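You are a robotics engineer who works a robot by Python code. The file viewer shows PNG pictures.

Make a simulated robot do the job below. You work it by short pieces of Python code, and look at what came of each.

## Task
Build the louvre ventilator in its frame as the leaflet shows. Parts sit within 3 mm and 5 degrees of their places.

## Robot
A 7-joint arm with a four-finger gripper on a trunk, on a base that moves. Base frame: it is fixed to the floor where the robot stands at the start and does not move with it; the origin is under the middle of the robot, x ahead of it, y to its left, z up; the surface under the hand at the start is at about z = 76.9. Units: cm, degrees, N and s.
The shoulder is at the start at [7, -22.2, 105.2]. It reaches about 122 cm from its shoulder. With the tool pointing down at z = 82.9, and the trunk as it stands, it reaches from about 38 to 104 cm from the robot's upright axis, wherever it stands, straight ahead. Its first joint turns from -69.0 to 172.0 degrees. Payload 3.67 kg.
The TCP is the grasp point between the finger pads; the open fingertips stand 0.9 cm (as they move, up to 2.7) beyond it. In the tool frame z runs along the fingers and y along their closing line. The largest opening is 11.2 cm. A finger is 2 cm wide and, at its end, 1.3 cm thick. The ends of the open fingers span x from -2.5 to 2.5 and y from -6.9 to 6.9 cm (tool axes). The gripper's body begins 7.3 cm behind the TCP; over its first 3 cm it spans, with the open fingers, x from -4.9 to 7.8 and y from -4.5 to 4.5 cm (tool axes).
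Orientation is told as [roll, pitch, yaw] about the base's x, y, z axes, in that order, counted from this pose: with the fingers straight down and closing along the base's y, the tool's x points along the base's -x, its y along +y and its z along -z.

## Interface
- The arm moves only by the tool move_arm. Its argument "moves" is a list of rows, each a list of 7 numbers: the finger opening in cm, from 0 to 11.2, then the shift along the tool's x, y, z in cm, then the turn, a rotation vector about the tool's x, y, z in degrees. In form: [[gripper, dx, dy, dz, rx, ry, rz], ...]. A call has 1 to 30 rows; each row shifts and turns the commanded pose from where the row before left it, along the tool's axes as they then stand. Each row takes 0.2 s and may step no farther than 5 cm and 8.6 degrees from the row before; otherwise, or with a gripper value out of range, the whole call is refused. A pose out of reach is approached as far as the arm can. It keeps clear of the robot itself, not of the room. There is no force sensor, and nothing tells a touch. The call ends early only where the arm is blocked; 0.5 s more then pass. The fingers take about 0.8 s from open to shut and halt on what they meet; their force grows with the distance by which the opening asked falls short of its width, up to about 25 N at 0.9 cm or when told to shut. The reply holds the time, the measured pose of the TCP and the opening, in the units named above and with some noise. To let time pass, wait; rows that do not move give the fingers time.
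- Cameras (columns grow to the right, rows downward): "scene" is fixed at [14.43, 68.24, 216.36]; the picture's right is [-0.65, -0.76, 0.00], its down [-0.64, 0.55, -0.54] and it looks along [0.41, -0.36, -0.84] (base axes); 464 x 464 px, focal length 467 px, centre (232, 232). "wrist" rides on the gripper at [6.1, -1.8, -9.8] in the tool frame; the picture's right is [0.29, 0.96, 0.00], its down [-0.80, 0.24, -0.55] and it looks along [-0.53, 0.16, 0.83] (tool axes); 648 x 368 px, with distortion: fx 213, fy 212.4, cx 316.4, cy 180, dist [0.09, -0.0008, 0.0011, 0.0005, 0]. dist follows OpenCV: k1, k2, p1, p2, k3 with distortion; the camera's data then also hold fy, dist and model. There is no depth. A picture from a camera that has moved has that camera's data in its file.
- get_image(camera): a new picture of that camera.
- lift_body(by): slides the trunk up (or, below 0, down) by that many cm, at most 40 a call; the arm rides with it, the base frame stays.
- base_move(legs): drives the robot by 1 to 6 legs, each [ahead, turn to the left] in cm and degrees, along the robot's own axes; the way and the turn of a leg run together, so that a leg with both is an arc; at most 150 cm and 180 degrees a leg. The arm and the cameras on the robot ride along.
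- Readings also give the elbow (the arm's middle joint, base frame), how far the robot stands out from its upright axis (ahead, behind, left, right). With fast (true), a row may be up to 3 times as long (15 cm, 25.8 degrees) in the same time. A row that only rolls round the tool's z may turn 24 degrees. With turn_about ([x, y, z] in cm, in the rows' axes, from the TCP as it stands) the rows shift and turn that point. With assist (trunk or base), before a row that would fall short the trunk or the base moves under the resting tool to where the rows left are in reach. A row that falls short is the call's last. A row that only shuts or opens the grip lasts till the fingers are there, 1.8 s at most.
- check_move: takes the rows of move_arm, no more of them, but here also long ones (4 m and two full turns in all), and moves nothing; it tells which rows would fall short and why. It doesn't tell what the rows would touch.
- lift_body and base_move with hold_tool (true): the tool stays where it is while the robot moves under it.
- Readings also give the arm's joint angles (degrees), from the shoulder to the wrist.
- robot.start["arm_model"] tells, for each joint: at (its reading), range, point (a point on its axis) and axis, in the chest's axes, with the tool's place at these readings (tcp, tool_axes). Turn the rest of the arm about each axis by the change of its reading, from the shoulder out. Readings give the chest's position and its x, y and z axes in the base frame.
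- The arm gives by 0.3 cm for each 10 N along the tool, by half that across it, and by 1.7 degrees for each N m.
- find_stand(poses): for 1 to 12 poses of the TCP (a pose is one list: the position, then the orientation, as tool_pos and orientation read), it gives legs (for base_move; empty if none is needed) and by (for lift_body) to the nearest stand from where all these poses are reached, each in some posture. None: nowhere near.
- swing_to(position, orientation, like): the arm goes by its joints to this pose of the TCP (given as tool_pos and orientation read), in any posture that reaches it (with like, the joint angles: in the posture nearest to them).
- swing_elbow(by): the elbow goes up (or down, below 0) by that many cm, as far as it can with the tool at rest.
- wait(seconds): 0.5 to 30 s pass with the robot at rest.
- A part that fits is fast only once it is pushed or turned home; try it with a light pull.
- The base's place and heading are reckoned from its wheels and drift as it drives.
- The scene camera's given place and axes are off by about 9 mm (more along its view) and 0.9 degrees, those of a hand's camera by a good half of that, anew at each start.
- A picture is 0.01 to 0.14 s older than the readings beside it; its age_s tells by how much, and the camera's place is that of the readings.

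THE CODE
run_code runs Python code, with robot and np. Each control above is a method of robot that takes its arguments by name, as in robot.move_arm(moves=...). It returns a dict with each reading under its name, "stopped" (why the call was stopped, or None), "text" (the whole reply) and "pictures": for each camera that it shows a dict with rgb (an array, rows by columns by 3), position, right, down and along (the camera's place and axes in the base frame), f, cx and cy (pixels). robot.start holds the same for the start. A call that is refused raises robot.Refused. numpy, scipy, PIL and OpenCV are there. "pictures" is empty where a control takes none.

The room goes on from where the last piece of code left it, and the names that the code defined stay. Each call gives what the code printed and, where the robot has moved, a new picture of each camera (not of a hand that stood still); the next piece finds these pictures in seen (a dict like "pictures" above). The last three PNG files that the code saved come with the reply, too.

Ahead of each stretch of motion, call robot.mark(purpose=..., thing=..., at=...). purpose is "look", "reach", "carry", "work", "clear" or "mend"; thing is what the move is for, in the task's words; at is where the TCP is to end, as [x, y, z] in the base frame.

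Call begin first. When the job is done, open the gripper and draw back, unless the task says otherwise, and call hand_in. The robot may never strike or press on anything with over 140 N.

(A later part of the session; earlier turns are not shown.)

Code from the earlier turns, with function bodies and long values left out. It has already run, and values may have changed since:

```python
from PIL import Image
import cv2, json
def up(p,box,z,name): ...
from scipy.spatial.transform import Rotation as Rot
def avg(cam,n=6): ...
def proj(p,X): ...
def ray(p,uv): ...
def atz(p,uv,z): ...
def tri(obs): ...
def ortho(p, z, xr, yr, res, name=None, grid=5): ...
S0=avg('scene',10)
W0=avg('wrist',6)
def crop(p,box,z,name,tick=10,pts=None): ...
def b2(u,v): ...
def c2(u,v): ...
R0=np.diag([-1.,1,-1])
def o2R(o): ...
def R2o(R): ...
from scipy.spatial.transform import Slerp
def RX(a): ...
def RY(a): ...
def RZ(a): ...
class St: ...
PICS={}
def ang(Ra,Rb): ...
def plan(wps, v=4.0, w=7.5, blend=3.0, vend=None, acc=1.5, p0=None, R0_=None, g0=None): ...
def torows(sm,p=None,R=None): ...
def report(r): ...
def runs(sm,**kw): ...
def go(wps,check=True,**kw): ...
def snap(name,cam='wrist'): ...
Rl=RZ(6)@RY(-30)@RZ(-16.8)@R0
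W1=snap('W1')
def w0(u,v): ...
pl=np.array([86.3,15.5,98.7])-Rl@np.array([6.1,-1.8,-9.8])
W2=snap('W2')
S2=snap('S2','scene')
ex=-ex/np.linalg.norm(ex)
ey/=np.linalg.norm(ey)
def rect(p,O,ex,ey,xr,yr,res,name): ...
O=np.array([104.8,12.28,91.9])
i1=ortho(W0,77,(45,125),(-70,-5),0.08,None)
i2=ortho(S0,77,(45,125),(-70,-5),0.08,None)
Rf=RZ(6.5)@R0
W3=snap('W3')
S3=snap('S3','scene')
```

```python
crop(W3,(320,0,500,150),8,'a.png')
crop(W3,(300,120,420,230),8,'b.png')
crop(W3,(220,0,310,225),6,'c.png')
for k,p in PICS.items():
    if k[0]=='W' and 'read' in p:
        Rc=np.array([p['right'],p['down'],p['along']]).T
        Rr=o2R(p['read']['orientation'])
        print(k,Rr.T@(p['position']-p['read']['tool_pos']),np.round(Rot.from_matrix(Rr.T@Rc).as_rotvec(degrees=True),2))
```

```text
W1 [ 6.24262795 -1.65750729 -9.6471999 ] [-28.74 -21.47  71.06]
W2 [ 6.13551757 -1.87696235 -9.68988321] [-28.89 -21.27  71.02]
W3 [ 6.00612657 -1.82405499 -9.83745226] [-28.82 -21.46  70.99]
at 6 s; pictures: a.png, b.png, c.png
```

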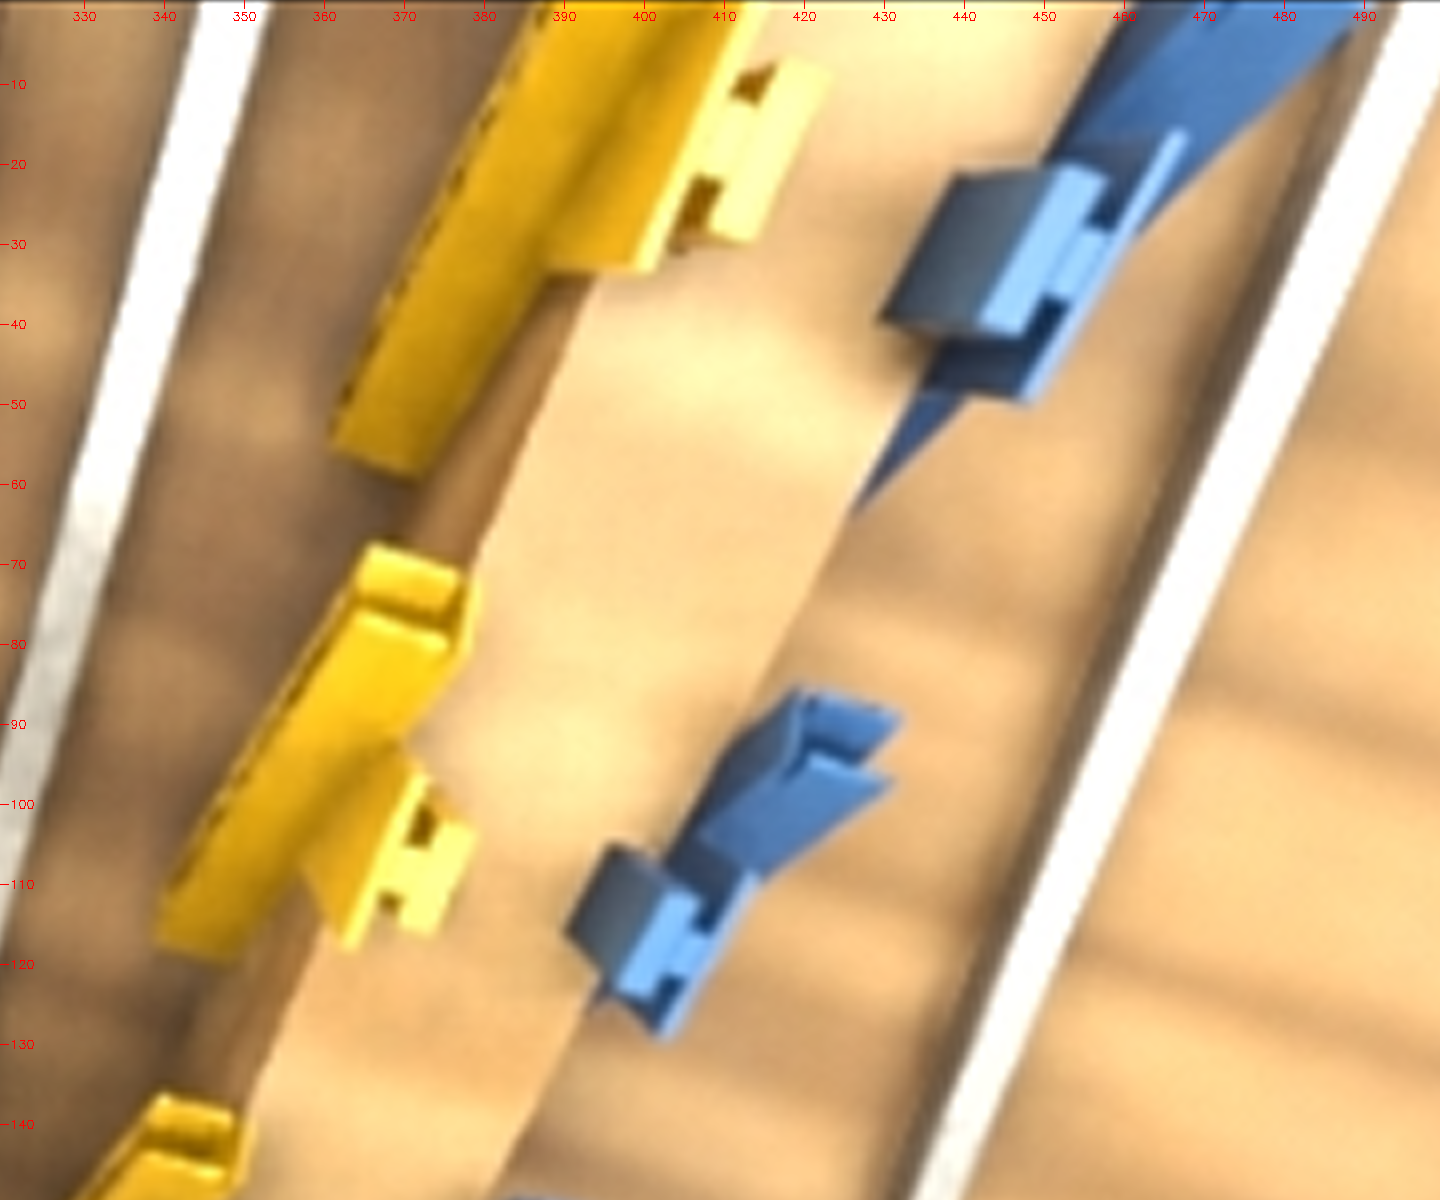

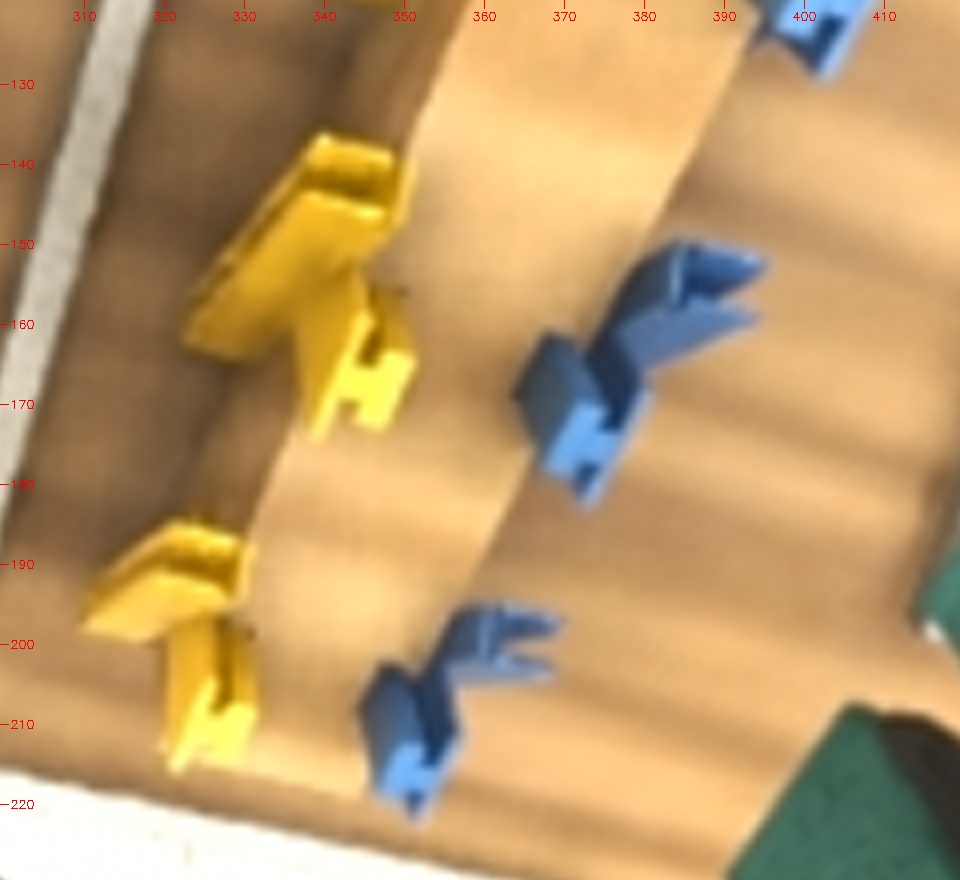

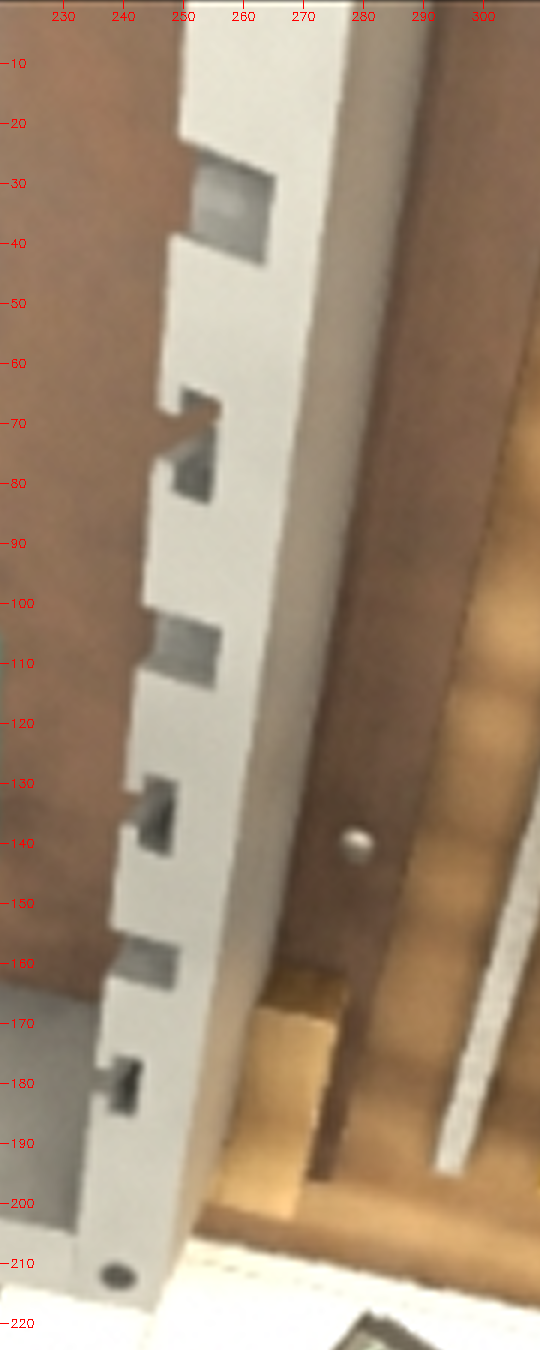

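```python
np.set_printoptions(precision=2,suppress=True,linewidth=200)
Fz=RZ(6.5)
for n,o in [('Y2 plate far',[(W3,(400.3,33.3)),(W0,(508.5,141.5))]),('Y2 head near',[(W3,(423.3,8.3)),(W0,(527,131))]),('Y2 head far',[(W3,(413.5,30)),(W0,(517,141))]),
 ('Y3 plate far',[(W3,(363,118.3)),(W0,(475.5,184.5))]),('Y3 plate near',[(W3,(372.3,96)),(W0,(485.5,173))]),('Y3 mouth near',[(W3,(366,67)),(W0,(479.5,156.5))]),('Y3 mouth far',[(W3,(363.5,75.5)),(W0,(479,162.5))]),
 ('Y4 plate far',[(W3,(339,174.3)),(W1,(457.7,86.5))]),('Y4 plate near',[(W3,(345,158.5)),(W1,(472,61))]),('Y4 head near',[(W3,(351.5,164)),(W1,(479.7,68))]),('Y4 head far',[(W3,(347,173.3)),(W1,(470.5,82.5))]),
 ('Y4 mouth near',[(W3,(340,136)),(W1,(467,30.5))]),('Y4 mouth far',[(W3,(338,143.3)),(W1,(464,41.5))]),('Y4 bottom',[(W3,(322.5,162)),(W1,(416.3,81.5))]),
 ('Y2 bottom',[(W3,(360.7,55)),(W0,(462.5,138.7))]),
 ('B2 head near',[(W3,(451.5,19.5)),(W0,(547,134))]),('B2 head far',[(W3,(442,40.5)),(W0,(538,143))]),('B2 head far rack',[(W3,(429.5,40)),(W0,(525,135.5))]),
 ('hole FL',[(W3,(239,212.2)),(W1,(339.8,150.5)),(W0,(377,247))])]:
    X,e=tri(o); print(n,X,Fz.T@X,e)
for uv in [(557.5,82.7),(576.5,59.5),(581,65.5),(573,79.5)]: print(atz(W0,uv,84),Fz.T@atz(W0,uv,84))
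```

```text
Y2 plate far [62.37 25.1  84.66] [64.81 17.88 84.66] [array([-0.8,  0.7]), array([ 0.6, -0.3])]
Y2 head near [60.41 25.7  85.1 ] [62.93 18.7  85.1 ] [array([-0.7,  0.7]), array([ 0.6, -0.3])]
Y2 head far [61.89 25.9  84.93] [64.42 18.73 84.93] [array([-1.9,  1.7]), array([ 1.5, -0.7])]
Y3 plate far [70.16 25.95 84.73] [72.64 17.84 84.73] [array([-0.2,  0.2]), array([ 0.2, -0.2])]
Y3 plate near [67.71 25.55 85.03] [70.16 17.72 85.03] [array([-0.2,  0.2]), array([ 0.2, -0.1])]
Y3 mouth near [65.75 23.84 83.79] [68.03 16.24 83.79] [array([-0.5,  0.5]), array([ 0.4, -0.3])]
Y3 mouth far [66.47 23.83 84.51] [68.74 16.15 84.51] [array([-0.5,  0.6]), array([ 0.4, -0.3])]
Y4 plate far [77.75 26.74 84.97] [80.27 17.77 84.97] [array([-0., -0.]), array([0. , 0.1])]
Y4 plate near [75.36 26.4  84.86] [77.86 17.7  84.86] [array([-0. , -0.3]), array([-0. ,  0.4])]
Y4 head near [75.74 27.52 84.96] [78.37 18.77 84.96] [array([-0. ,  0.1]), array([ 0. , -0.1])]
Y4 head far [77.07 27.54 85.23] [79.69 18.63 85.23] [array([-0.,  0.]), array([0., 0.])]
Y4 mouth near [73.43 24.87 83.42] [75.77 16.4  83.42] [array([-0.,  0.]), array([ 0., -0.])]
Y4 mouth far [74.16 24.9  84.05] [76.5  16.34 84.05] [array([-0. , -0.2]), array([-0. ,  0.3])]
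Y4 bottom [80.47 25.77 77.86] [82.87 16.5  77.86] [array([0. , 0.2]), array([-0. , -0.3])]
Y2 bottom [65.03 23.91 78.15] [67.32 16.39 78.15] [array([-0.3,  0.3]), array([ 0.2, -0.2])]
B2 head near [60.14 28.36 85.16] [62.96 21.37 85.16] [array([-0.4,  0.3]), array([ 0.3, -0.1])]
B2 head far [61.51 28.8  84.84] [64.37 21.65 84.84] [array([-1.1,  0.8]), array([ 0.8, -0.3])]
B2 head far rack [61.42 28.83 82.32] [64.28 21.69 82.32] [array([ 0.3, -0.3]), array([-0.3,  0.1])]
hole FL [87.96 16.23 86.49] [89.23  6.17 86.49] [array([0. , 0.2]), array([-0.6,  0.5]), array([ 0.3, -0.5])]
[54.59 24.96 84.  ] [57.07 18.62 84.  ]
[52.17 24.64 84.  ] [54.62 18.58 84.  ]
[52.54 25.7  84.  ] [55.11 19.59 84.  ]
[53.91 26.3  84.  ] [56.54 20.02 84.  ]
at 6 s; pictures: none, as the robot has not moved
```

```python
def F(u,v,z): return Fz@np.array([u,v,z],float)
def iF(X): return np.asarray(X)@Fz
robot.mark(purpose='reach',thing='yellow clip 1',at=[float(x) for x in F(57.3,18.25,86)])
go([(F(62,17.5,96.5),Rf,4.5),(F(57.3,18.25,91.5),Rf,2.4)],blend=5)
W4=snap('W4'); S4=snap('S4','scene'); up(W4,None,2.5,'a.png'); crop(W4,(250,30,450,200),7,'b.png')
```

```text
t 8.2 pos [54.81, 24.67, 91.39] o [0.0, 0.0, 6.8] g 2.37 | err [-0.06  0.05 -0.11] [0.  0.  0.3] | q [145.5, -13.5, 47.3, 104.0, -23.6, -45.3, 56.9] chest z 105.27
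at 8 s; pictures: scene, wrist, a.png, b.png
```

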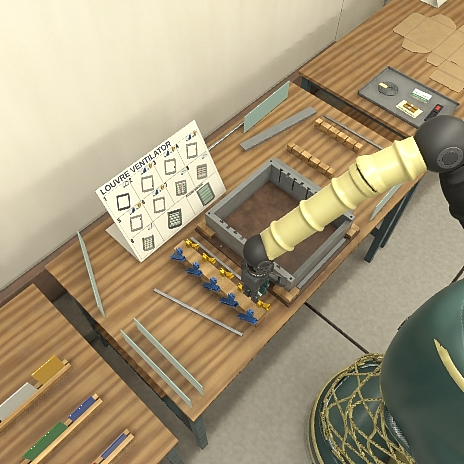

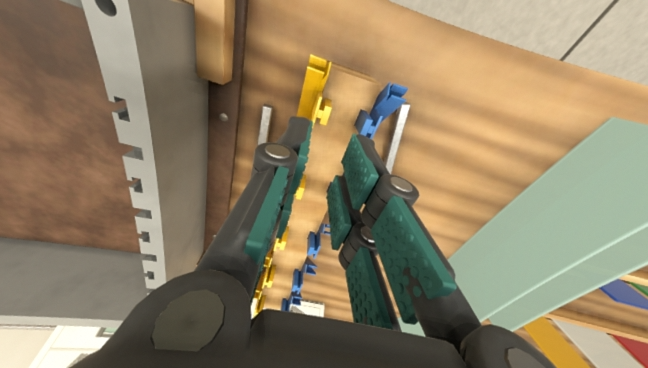

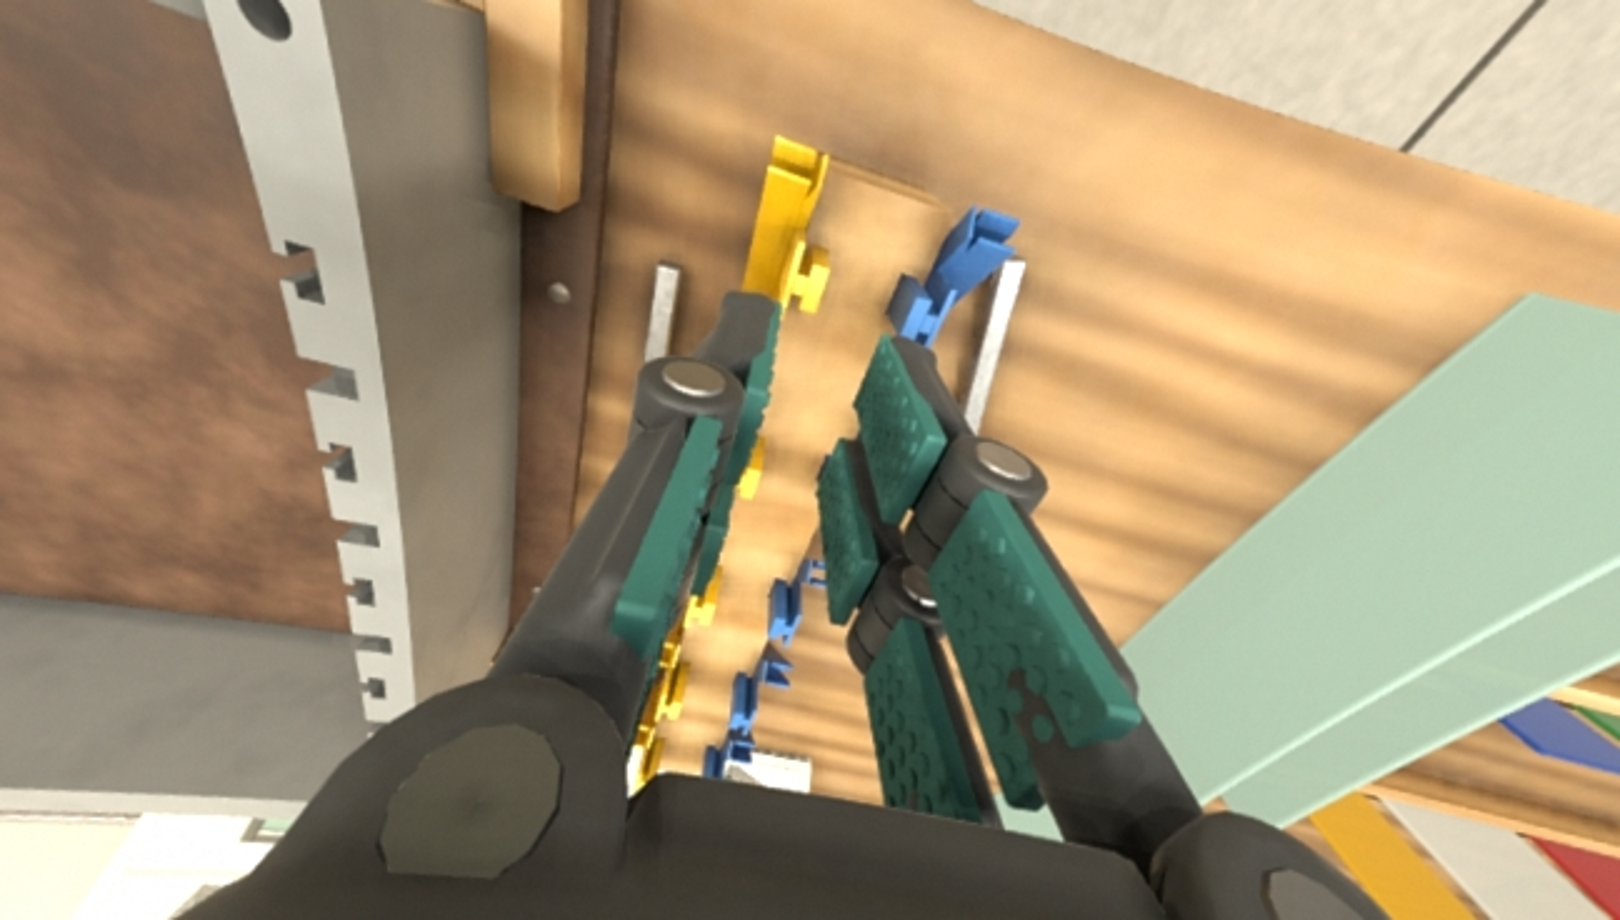

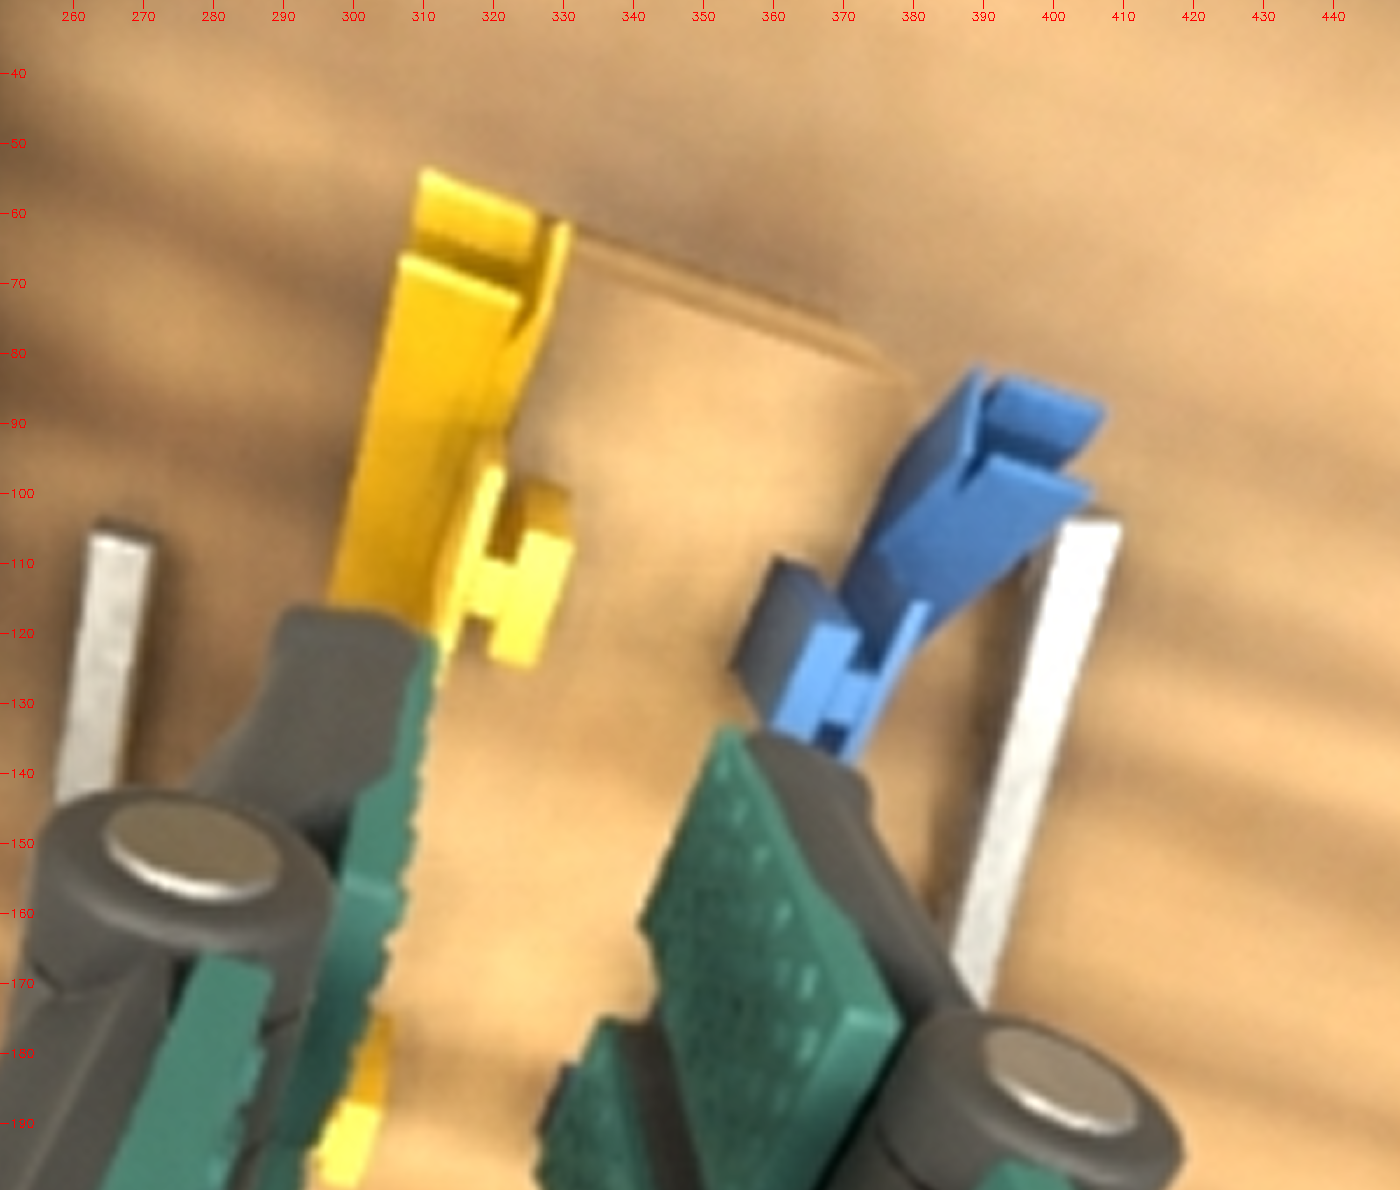

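```python
def orthoF(p,z,ur,vr,res,grid=1,lab=True):
    us=np.arange(ur[1],ur[0],-res); vs=np.arange(vr[1],vr[0],-res)
    U,V=np.meshgrid(us,vs,indexing='ij'); P=np.stack([U,V,np.full_like(U,z)],-1)@Fz.T
    uv=proj(p,P).astype(np.float32)
    im=cv2.remap(p['rgb'],uv[...,0],uv[...,1],cv2.INTER_CUBIC)
    d=(P-p['position']); im[(d@p['along'])<0.3*np.linalg.norm(d,axis=-1)]=0
    if grid:
        for x in np.arange(np.ceil(ur[0]/grid)*grid,ur[1],grid):
            r=int(round((ur[1]-x)/res))
            if lab: cv2.putText(im,'%g'%x,(0,r+4),0,0.38,(255,0,0),1)
            for y in np.arange(np.ceil(vr[0]/grid)*grid,vr[1],grid):
                c=int(round((vr[1]-y)/res)); cv2.circle(im,(c,r),1,(255,0,0),-1)
        for y in np.arange(np.ceil(vr[0]/grid)*grid,vr[1],grid):
            c=int(round((vr[1]-y)/res)); cv2.putText(im,'%g'%y,(c-8,12),0,0.38,(255,0,0),1)
    return im
ims=[orthoF(p,86.5,(52,92),(3,9),0.028) for p in (W0,W1,W3,W4)]+[orthoF(p,86.5,(52,92),(-28,-22),0.028) for p in (W0,W1)]
Image.fromarray(np.hstack(ims)).save('a.png')
crop(W0,(10,80,240,270),7,'b.png'); crop(W0,(380,160,590,330),7,'c.png')
```

```text
at 8 s; pictures: a.png, b.png, c.png
```

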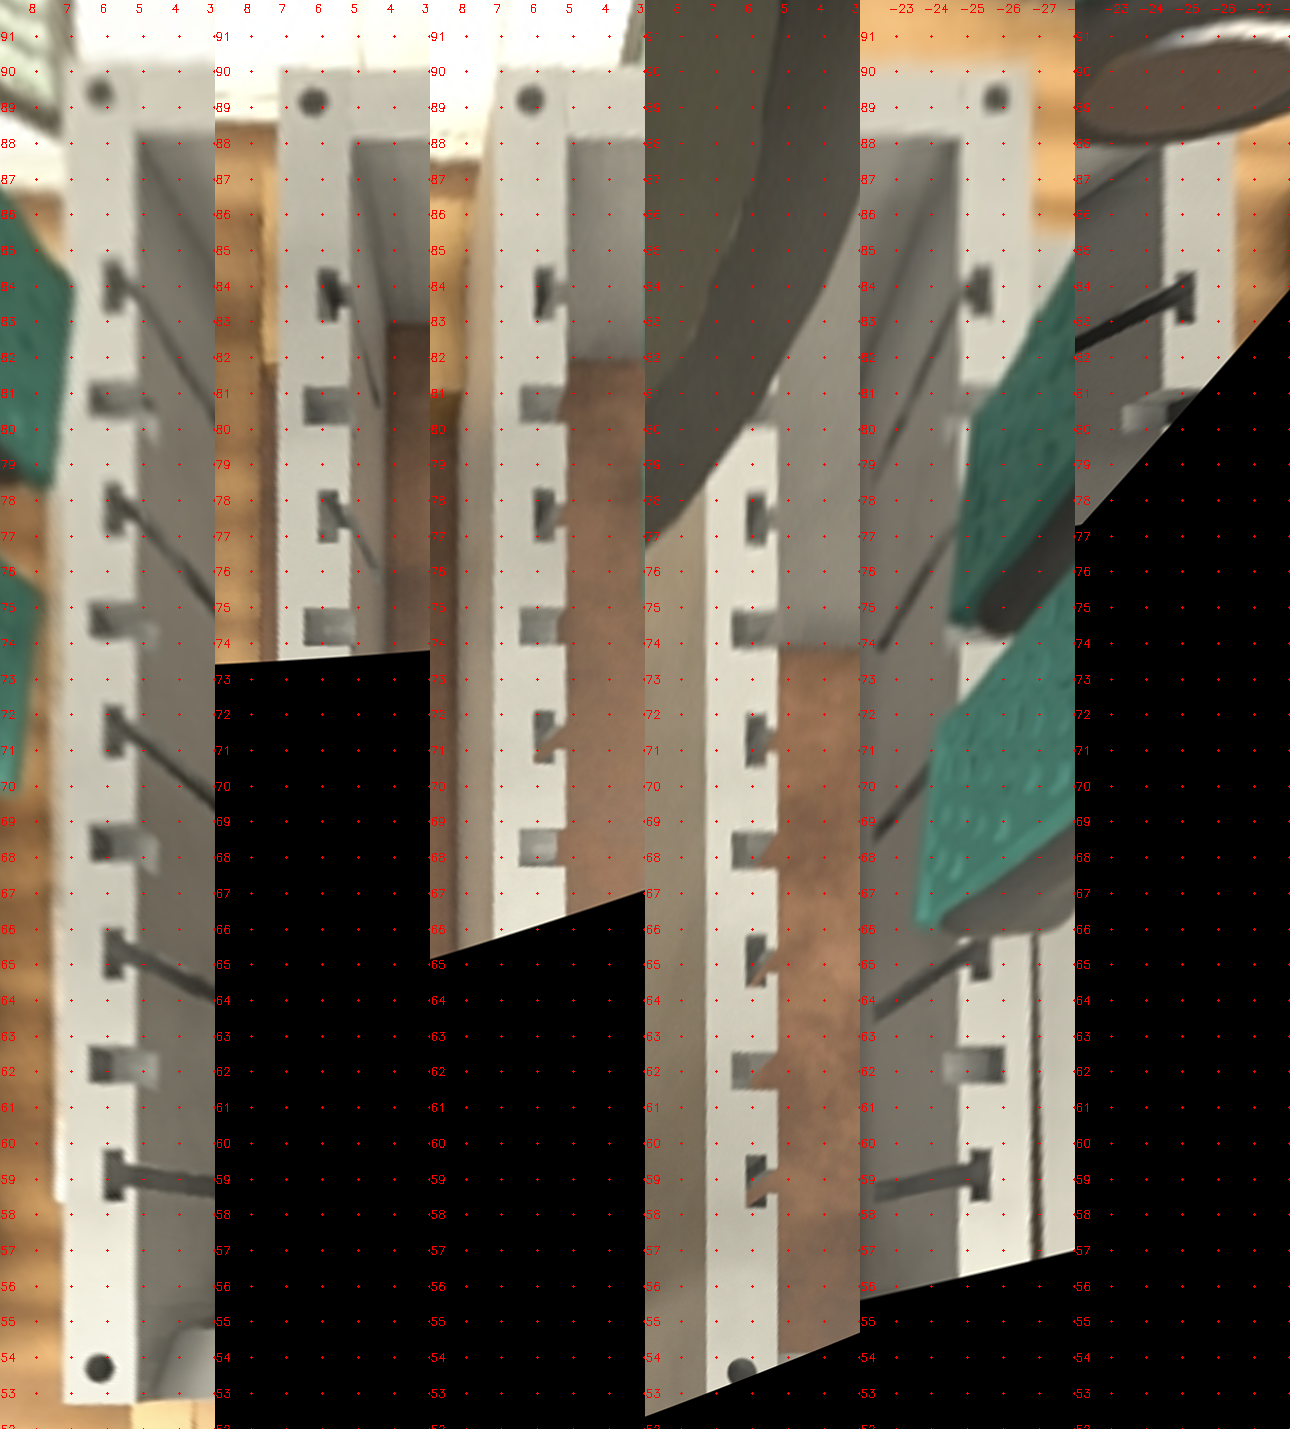

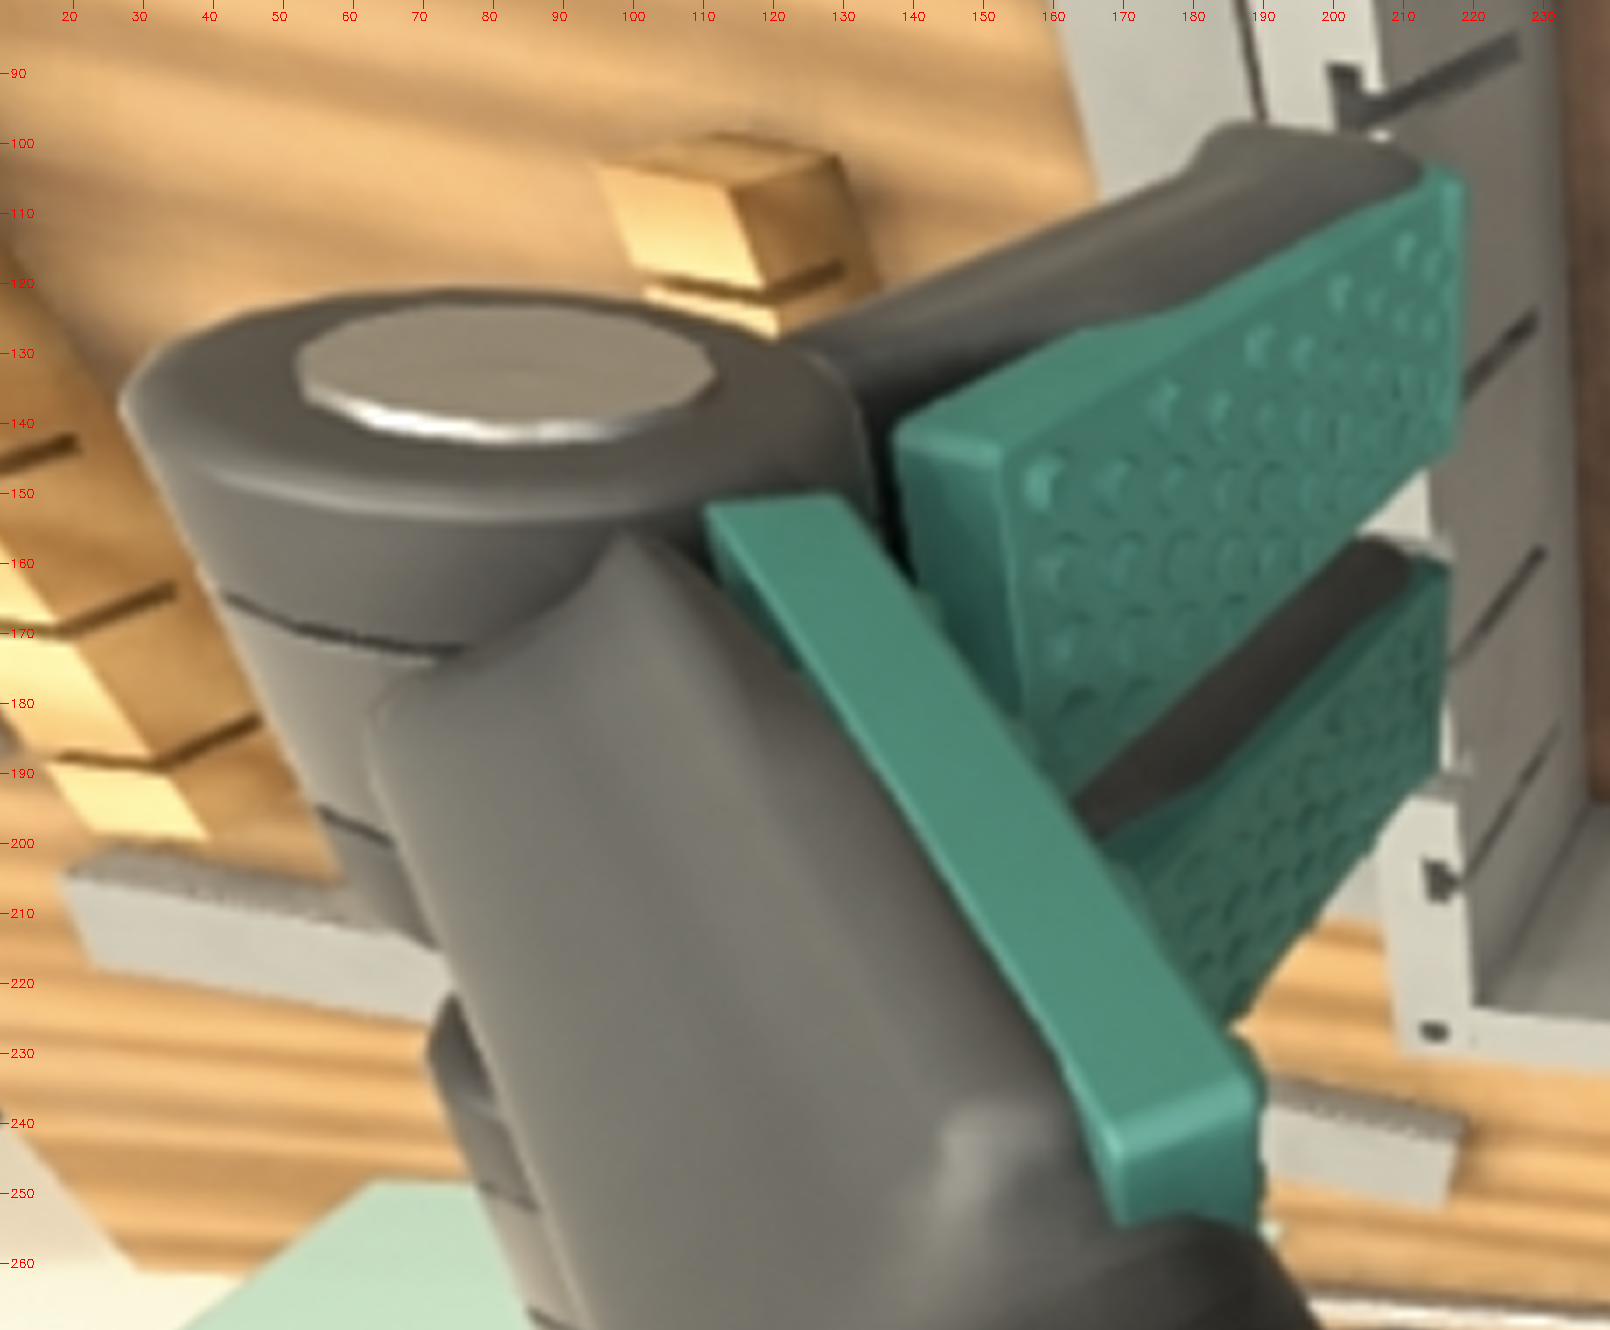

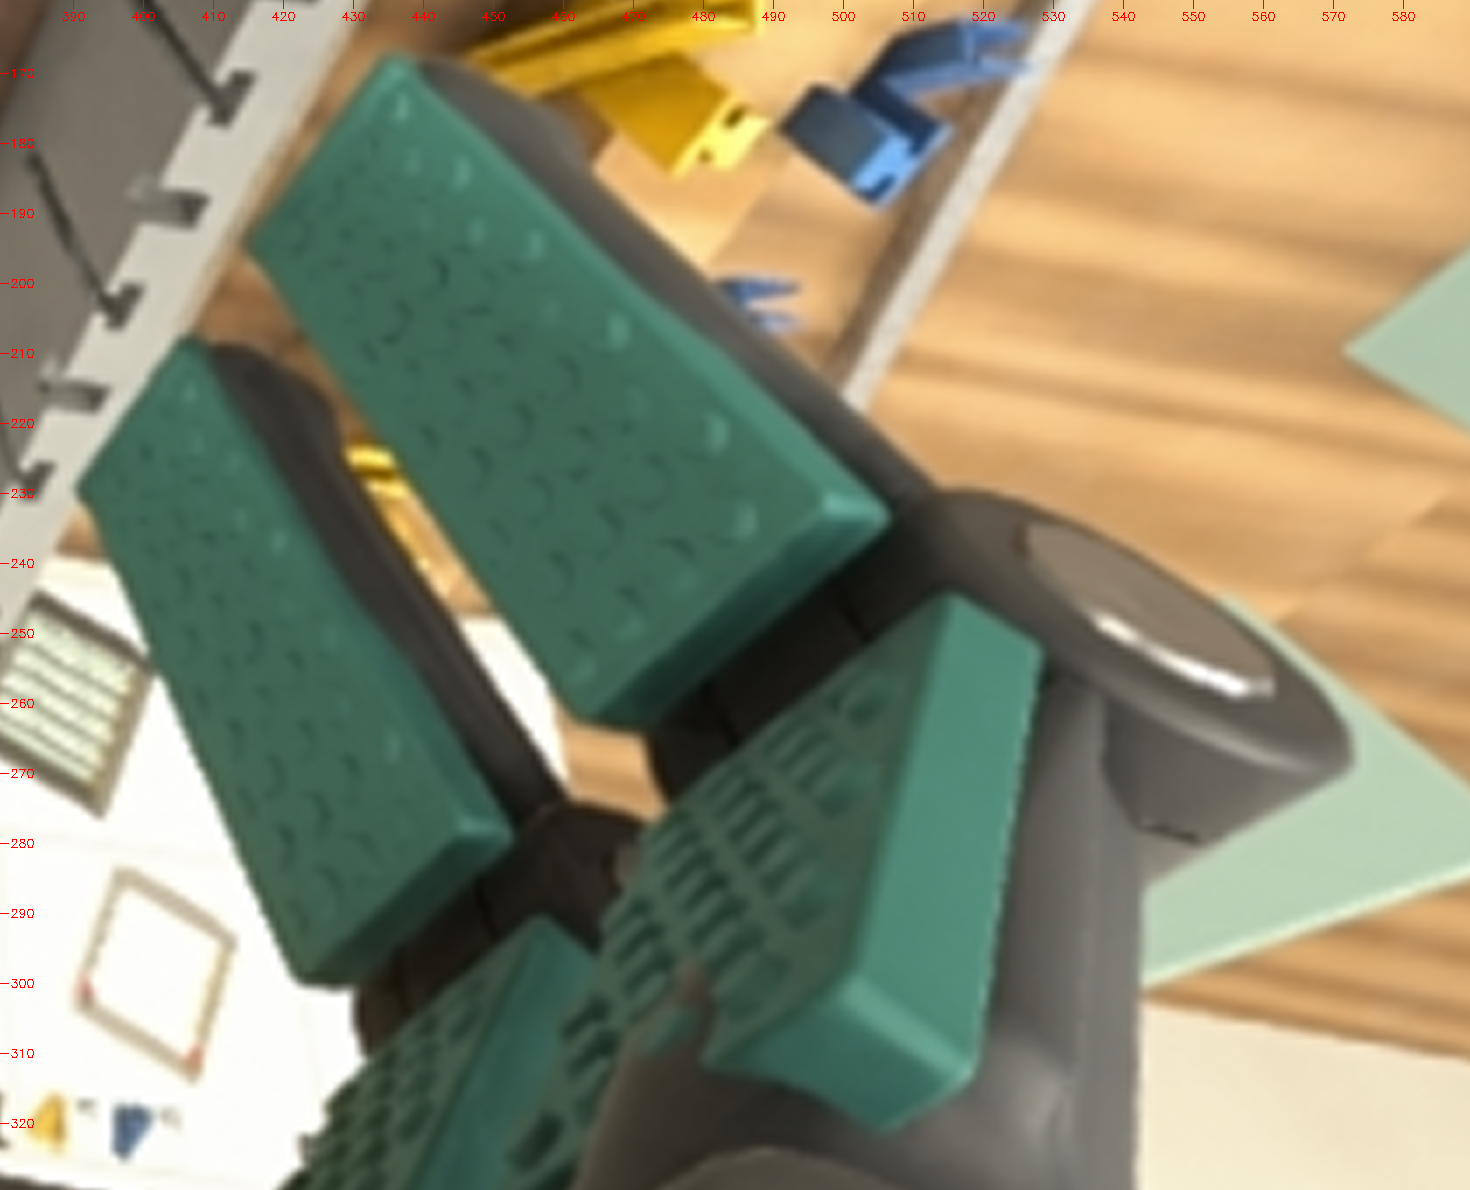

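```python
from scipy.optimize import least_squares
from scipy.ndimage import map_coordinates, gaussian_filter
def rv(v): return Rot.from_rotvec(np.asarray(v,float),degrees=True).as_matrix()
def torv(R): return Rot.from_matrix(R).as_rotvec(degrees=True)
# nominal mount
_c=np.array([W0['right'],W0['down'],W0['along']]).T
MR0=rv([-28.82,-21.39,71.02]); Mp0=np.array([6.1,-1.8,-9.8])
def pose_est(p,usecmd=True):
    Rc=np.array([p['right'],p['down'],p['along']]).T; U,_,Vt=np.linalg.svd(Rc); Rc=U@Vt
    Ra=Rc@MR0.T; Ps=[p['position']-Ra@Mp0]; Rs=[Ra]
    if 'read' in p: Ps.append(np.array(p['read']['tool_pos'])); Rs.append(o2R(p['read']['orientation']))
    if usecmd and p.get('free',True): Ps+= [p['cp']]*2; Rs+=[p['cR']]*2
    return np.mean(Ps,0),Rot.from_matrix(np.array(Rs)).mean().as_matrix()
def mkcam(p,P,R,he):
    Rc=R@rv(he[3:])@MR0; q={k:p[k] for k in ('f','fy','cx','cy','dist','rgb')}
    q.update(position=P+R@(Mp0+he[:3]),right=Rc[:,0],down=Rc[:,1],along=Rc[:,2],P=P,R=R); return q
FR=dict(fu=71.4,fv=-9.75,fyaw=0.,fz=86.5,hw=14.95,th=2.0,hl=18.7,pit=6.2,sh=0.74,sn=0.3,d1=0.32,d2=0.9,nw=0.53,nd=1.3,ha=17.8,hb=15.95,hr=0.42,ry=16.8,frx=0.,fry=0.)
def fr2w(m,L):
    return F(m['fu'],m['fv'],m['fz'])+np.asarray(L,float)@(RZ(6.5+m['fyaw'])@rv([m['frx'],m['fry'],0])).T
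def frame_segs(m):
    # (A,B,inside dir) in frame coords; inside = towards the bright top face
    S=[]; hw=m['hw']
    for s in (1,-1):
        def add(a0,b0,a1,b1,ia,ib): S.append(([a0,s*b0,0],[a1,s*b1,0],[ia,s*ib,0]))
        for k in range(5):
            a=(k-2)*m['pit']
            add(a-0.5,hw+m['d2'],a+0.5,hw+m['d2'],0,1)
            for e in (1,-1):
                add(a+e*m['sh'],hw+0.52,a+e*m['sh'],hw+0.7,e,0)
                add(a+e*1.0,hw,a+e*2.2,hw,0,1)
            add(a-2.5,hw+m['th'],a+2.5,hw+m['th'],0,-1)
        for k in range(4):
            a=(k-1.5)*m['pit']
            add(a-0.3,hw+m['nd'],a+0.3,hw+m['nd'],0,1)
            for e in (1,-1): add(a+e*m['nw'],hw+0.5,a+e*m['nw'],hw+1.05,e,0)
        for e in (1,-1):
            add(e*14,hw,e*16,hw,0,1)
            for t in np.arange(0,6.28,0.785):
                c=np.array([e*m['ha'],m['hb']])+m['hr']*np.array([np.cos(t),np.sin(t)]); d=0.04*np.array([-np.sin(t),np.cos(t)])
                add(*(c-d),*(c+d),np.cos(t),np.sin(t))
        add(-m['hl'],hw+0.3,-m['hl'],hw+1.7,1,0)
    for b in np.arange(-14,14,4): S.append(([m['ry'],b,0],[m['ry'],b+3.5,0],[1,0,0]))
    S=np.array(S,float); A=fr2w(m,S[:,0]); B=fr2w(m,S[:,1]); I=fr2w(m,S[:,2])-fr2w(m,[0,0,0])
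    return A,B,I
def measure(cam,A,B,I,rng=2.5,ok=None,step=2.5,ming=6,chan=None,sign=1):
    # returns rows (seg,t,u,v,nx,ny,w)
    rgb=cam['rgb'].astype(float); g=rgb.mean(2) if chan is None else rgb@np.array(chan,float); out=[]
    H,W=g.shape; o=np.arange(-rng-1,rng+1.01,0.25)
    for i in range(len(A)):
        d=(A[i]+B[i])/2-cam['position']
        if d@cam['along']<0.42*np.linalg.norm(d): continue
        a,b=proj(cam,A[i]),proj(cam,B[i]); n=max(1,min(12,int(np.linalg.norm(b-a)/step)))
        for t in (np.arange(n)+.5)/n:
            X=A[i]+t*(B[i]-A[i]); u=proj(cam,X)
            if not(4<u[0]<W-5 and 4<u[1]<H-5): continue
            tg=proj(cam,X+0.01*(B[i]-A[i]))-u; tg/=np.linalg.norm(tg); nn=np.array([-tg[1],tg[0]])
            if nn@(proj(cam,X+0.02*I[i])-u)<0: nn=-nn
            pr=0
            for k in (-.6,0,.6):
                q=u+o[:,None]*nn+k*tg; pr=pr+map_coordinates(g,[q[:,1],q[:,0]],order=1,mode='nearest')/3
            gr=np.convolve(np.gradient(pr,0.25),np.array([1,2,3,4,3,2,1])/16,'same'); gr=gr*sign if sign else np.abs(gr)
            j=4+np.argmax(gr[4:-4])
            if gr[j]<ming or j in(4,len(o)-5): continue
            s=o[j]+0.25*0.5*(gr[j-1]-gr[j+1])/(gr[j-1]-2*gr[j]+gr[j+1]-1e-9); e=u+s*nn
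            if ok is not None:
                q=np.round(e+1.3*nn).astype(int); q2=np.round(e-2*nn).astype(int)
                if not ok(rgb[np.clip(q[1],0,H-1),np.clip(q[0],0,W-1)],rgb[np.clip(q2[1],0,H-1),np.clip(q2[0],0,W-1)]): continue
            out.append((i,t,e[0],e[1],nn[0],nn[1],1/np.sqrt(n)**0.5))
    return np.array(out).reshape(-1,7)
def eres(cam,A,B,M):
    if len(M)==0: return np.zeros(0)
    i=M[:,0].astype(int); u=proj(cam,A[i]+M[:,1:2]*(B[i]-A[i]))
    return ((u-M[:,2:4])*M[:,4:6]).sum(1)*M[:,6]
def okframe(a,b): return a.min()>140 and a.max()-a.min()<35 and not(b[1]>b[0]+15)
def draw(cam,A,B,box,z,name=None,M=None,col=(255,0,255),im=None):
    if im is None: im=crop(cam,box,z,None)
    f=lambda u:tuple(int(x) for x in np.round(((u-np.array(box[:2])+0.5)*z-0.5)*16))
    for a,b in zip(A,B):
        d=(a+b)/2-cam['position']
        if d@cam['along']<0.35*np.linalg.norm(d): continue
        us=proj(cam,a+np.linspace(0,1,8)[:,None]*(b-a))
        if np.abs(us).max()>3000: continue
        for k in range(7): cv2.line(im,f(us[k]),f(us[k+1]),col,1,cv2.LINE_AA,4)
    if M is not None:
        for r in M: cv2.circle(im,f(r[2:4]),24,(0,200,0),-1,cv2.LINE_AA,4)
    if name: Image.fromarray(im).save(name)
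    return im
# finger points: (pixel, side, x index, opening key)
FP=[((218.3,105.5),-1,0,0),((217,143.5),-1,1,0),((216.3,162),-1,2,0),((215.5,187.5),-1,3,0),((435,167.8),1,0,0),((414.5,194.5),1,1,0),((406,207.8),1,2,0),((390.3,229.3),1,3,0),
    ((353,133.7),1,0,1),((340.8,161.3),1,1,1),((335.3,175),1,2,1),((326,196),1,3,1),((312.5,121.5),-1,0,1)]
def fres(m,he):
    cam=mkcam(W0,np.zeros(3),np.eye(3),he); xs=[m['xa'],m['xb'],-m['xb'],-m['xa']]
    X=np.array([[xs[i],s*((5.595,1.185)[k]+m['dy']),(m['z0'],m['z1'])[k]] for _,s,i,k in FP])
    return (proj(cam,X)-np.array([f[0] for f in FP])).ravel()
M0=dict(FR,xa=2.4,xb=.55,dy=0.,z0=.9,z1=2.6)
PRI=dict(frx=(0,.03),fry=(0,.03),xa=(2.45,.1),xb=(.55,.1),dy=(0,.08),z0=(.9,.1),z1=(2.65,.15))
HE=np.zeros(6); DP={}
def camof(k,he=None,dp=None):
    p=PICS[k]
    if 'pe' not in p: p['pe']=pose_est(p)
    P,R=p['pe']; d=DP.get(k,np.zeros(6)) if dp is None else dp
    return mkcam(p,P+d[:3],rv(d[3:])@R,HE if he is None else he)
PTS=[[('W0',w0(433,675)),('W1',c2(734,597)),('W2',None)]]
def BA(keys,rng,extra=None,fing=1.0,sp=0.05,sr=0.12):
    global HE,M0
    names=list(M0); A,B,I=frame_segs(M0)
    Ms={k:measure(camof(k),A,B,I,rng,okframe) for k in keys}
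    x0=np.r_[[M0[n] for n in names],HE,np.concatenate([DP.get(k,np.zeros(6)) for k in keys])]; nn=len(names)
    def un(x): return dict(zip(names,x[:nn])),x[nn:nn+6],x[nn+6:].reshape(-1,6)
    def rho(r,c=1.5): return np.sign(r)*c*np.sqrt(np.log1p((r/c)**2))
    def f(x):
        m,he,dp=un(x); A,B,_=frame_segs(m); r=[]
        cams={k:camof(k,he,d) for k,d in zip(keys,dp)}
        for k,d in zip(keys,dp): r+=[rho(eres(cams[k],A,B,Ms[k])/0.3),d[:3]/sp,d[3:]/sr]
        r+=[fing*fres(m,he)/0.7,he[:3]/0.4,he[3:]/0.5,[(m[n]-a)/s for n,(a,s) in PRI.items()],(x[:nn]-x0[:nn])/2]
        if extra: r.append(extra(m,cams))
        return np.concatenate(r)
    s=least_squares(f,x0,x_scale=0.1); M0,HE,dp=un(s.x); cov=np.linalg.inv(s.jac.T@s.jac); sd=np.sqrt(np.diag(cov))
    for k,d in zip(keys,dp): DP[k]=d
    A,B,_=frame_segs(M0)
    return Ms,{k:(len(Ms[k]),round(float(np.median(np.abs(eres(camof(k),A,B,Ms[k]))))if len(Ms[k]) else 0,2),DP[k]) for k in keys},sd[:nn+6]
for rng in (4,3,2,1.5): Ms,st,sd=BA(['W0','W1','W3','W4'],rng)
print({k:round(float(v),3) for k,v in M0.items()}); print('HE',HE,sd[-6:],sd[:4]); [print(k,v) for k,v in st.items()]; print(fres(M0,HE))
A,B,I=frame_segs(M0); draw(camof('W0'),A,B,(170,0,520,260),4.5,'a.png',Ms['W0']); draw(camof('W4'),A,B,(60,0,200,290),4.5,'b.png',Ms['W4'])
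```

```text
{'fu': 71.219, 'fv': -10.197, 'fyaw': 0.056, 'fz': 86.031, 'hw': 14.987, 'th': 2.023, 'hl': 18.82, 'pit': 6.207, 'sh': 0.736, 'sn': 0.3, 'd1': 0.32, 'd2': 0.899, 'nw': 0.53, 'nd': 1.299, 'ha': 17.814, 'hb': 16.005, 'hr': 0.387, 'ry': 16.769, 'frx': 0.002, 'fry': 0.001, 'xa': 2.445, 'xb': 0.537, 'dy': 0.041, 'z0': 0.832, 'z1': 2.643}
HE [ 0.2  -0.31  0.46  0.23 -0.02 -0.08] [0.04 0.03 0.1  0.08 0.09 0.09] [0.06 0.04 0.09 0.11]
W0 (234, 0.06, array([-0.  , -0.  , -0.01,  0.01, -0.06, -0.01]))
W1 (151, 0.05, array([-0.04,  0.01,  0.02, -0.08,  0.08, -0.  ]))
W3 (125, 0.06, array([ 0.05,  0.  ,  0.01,  0.09, -0.02, -0.05]))
W4 (168, 0.05, array([-0.01, -0.01, -0.02, -0.02,  0.03,  0.08]))
[ 0.36  0.14  0.27 -0.53  0.12 -1.1  -0.62  1.18 -0.51  0.11  0.43  0.29 -0.54  0.23  0.42 -0.36 -0.38 -0.14  0.26 -0.22  0.05 -0.26  0.3   0.46 -0.07  0.12]
at 8 s; pictures: a.png, b.png
```

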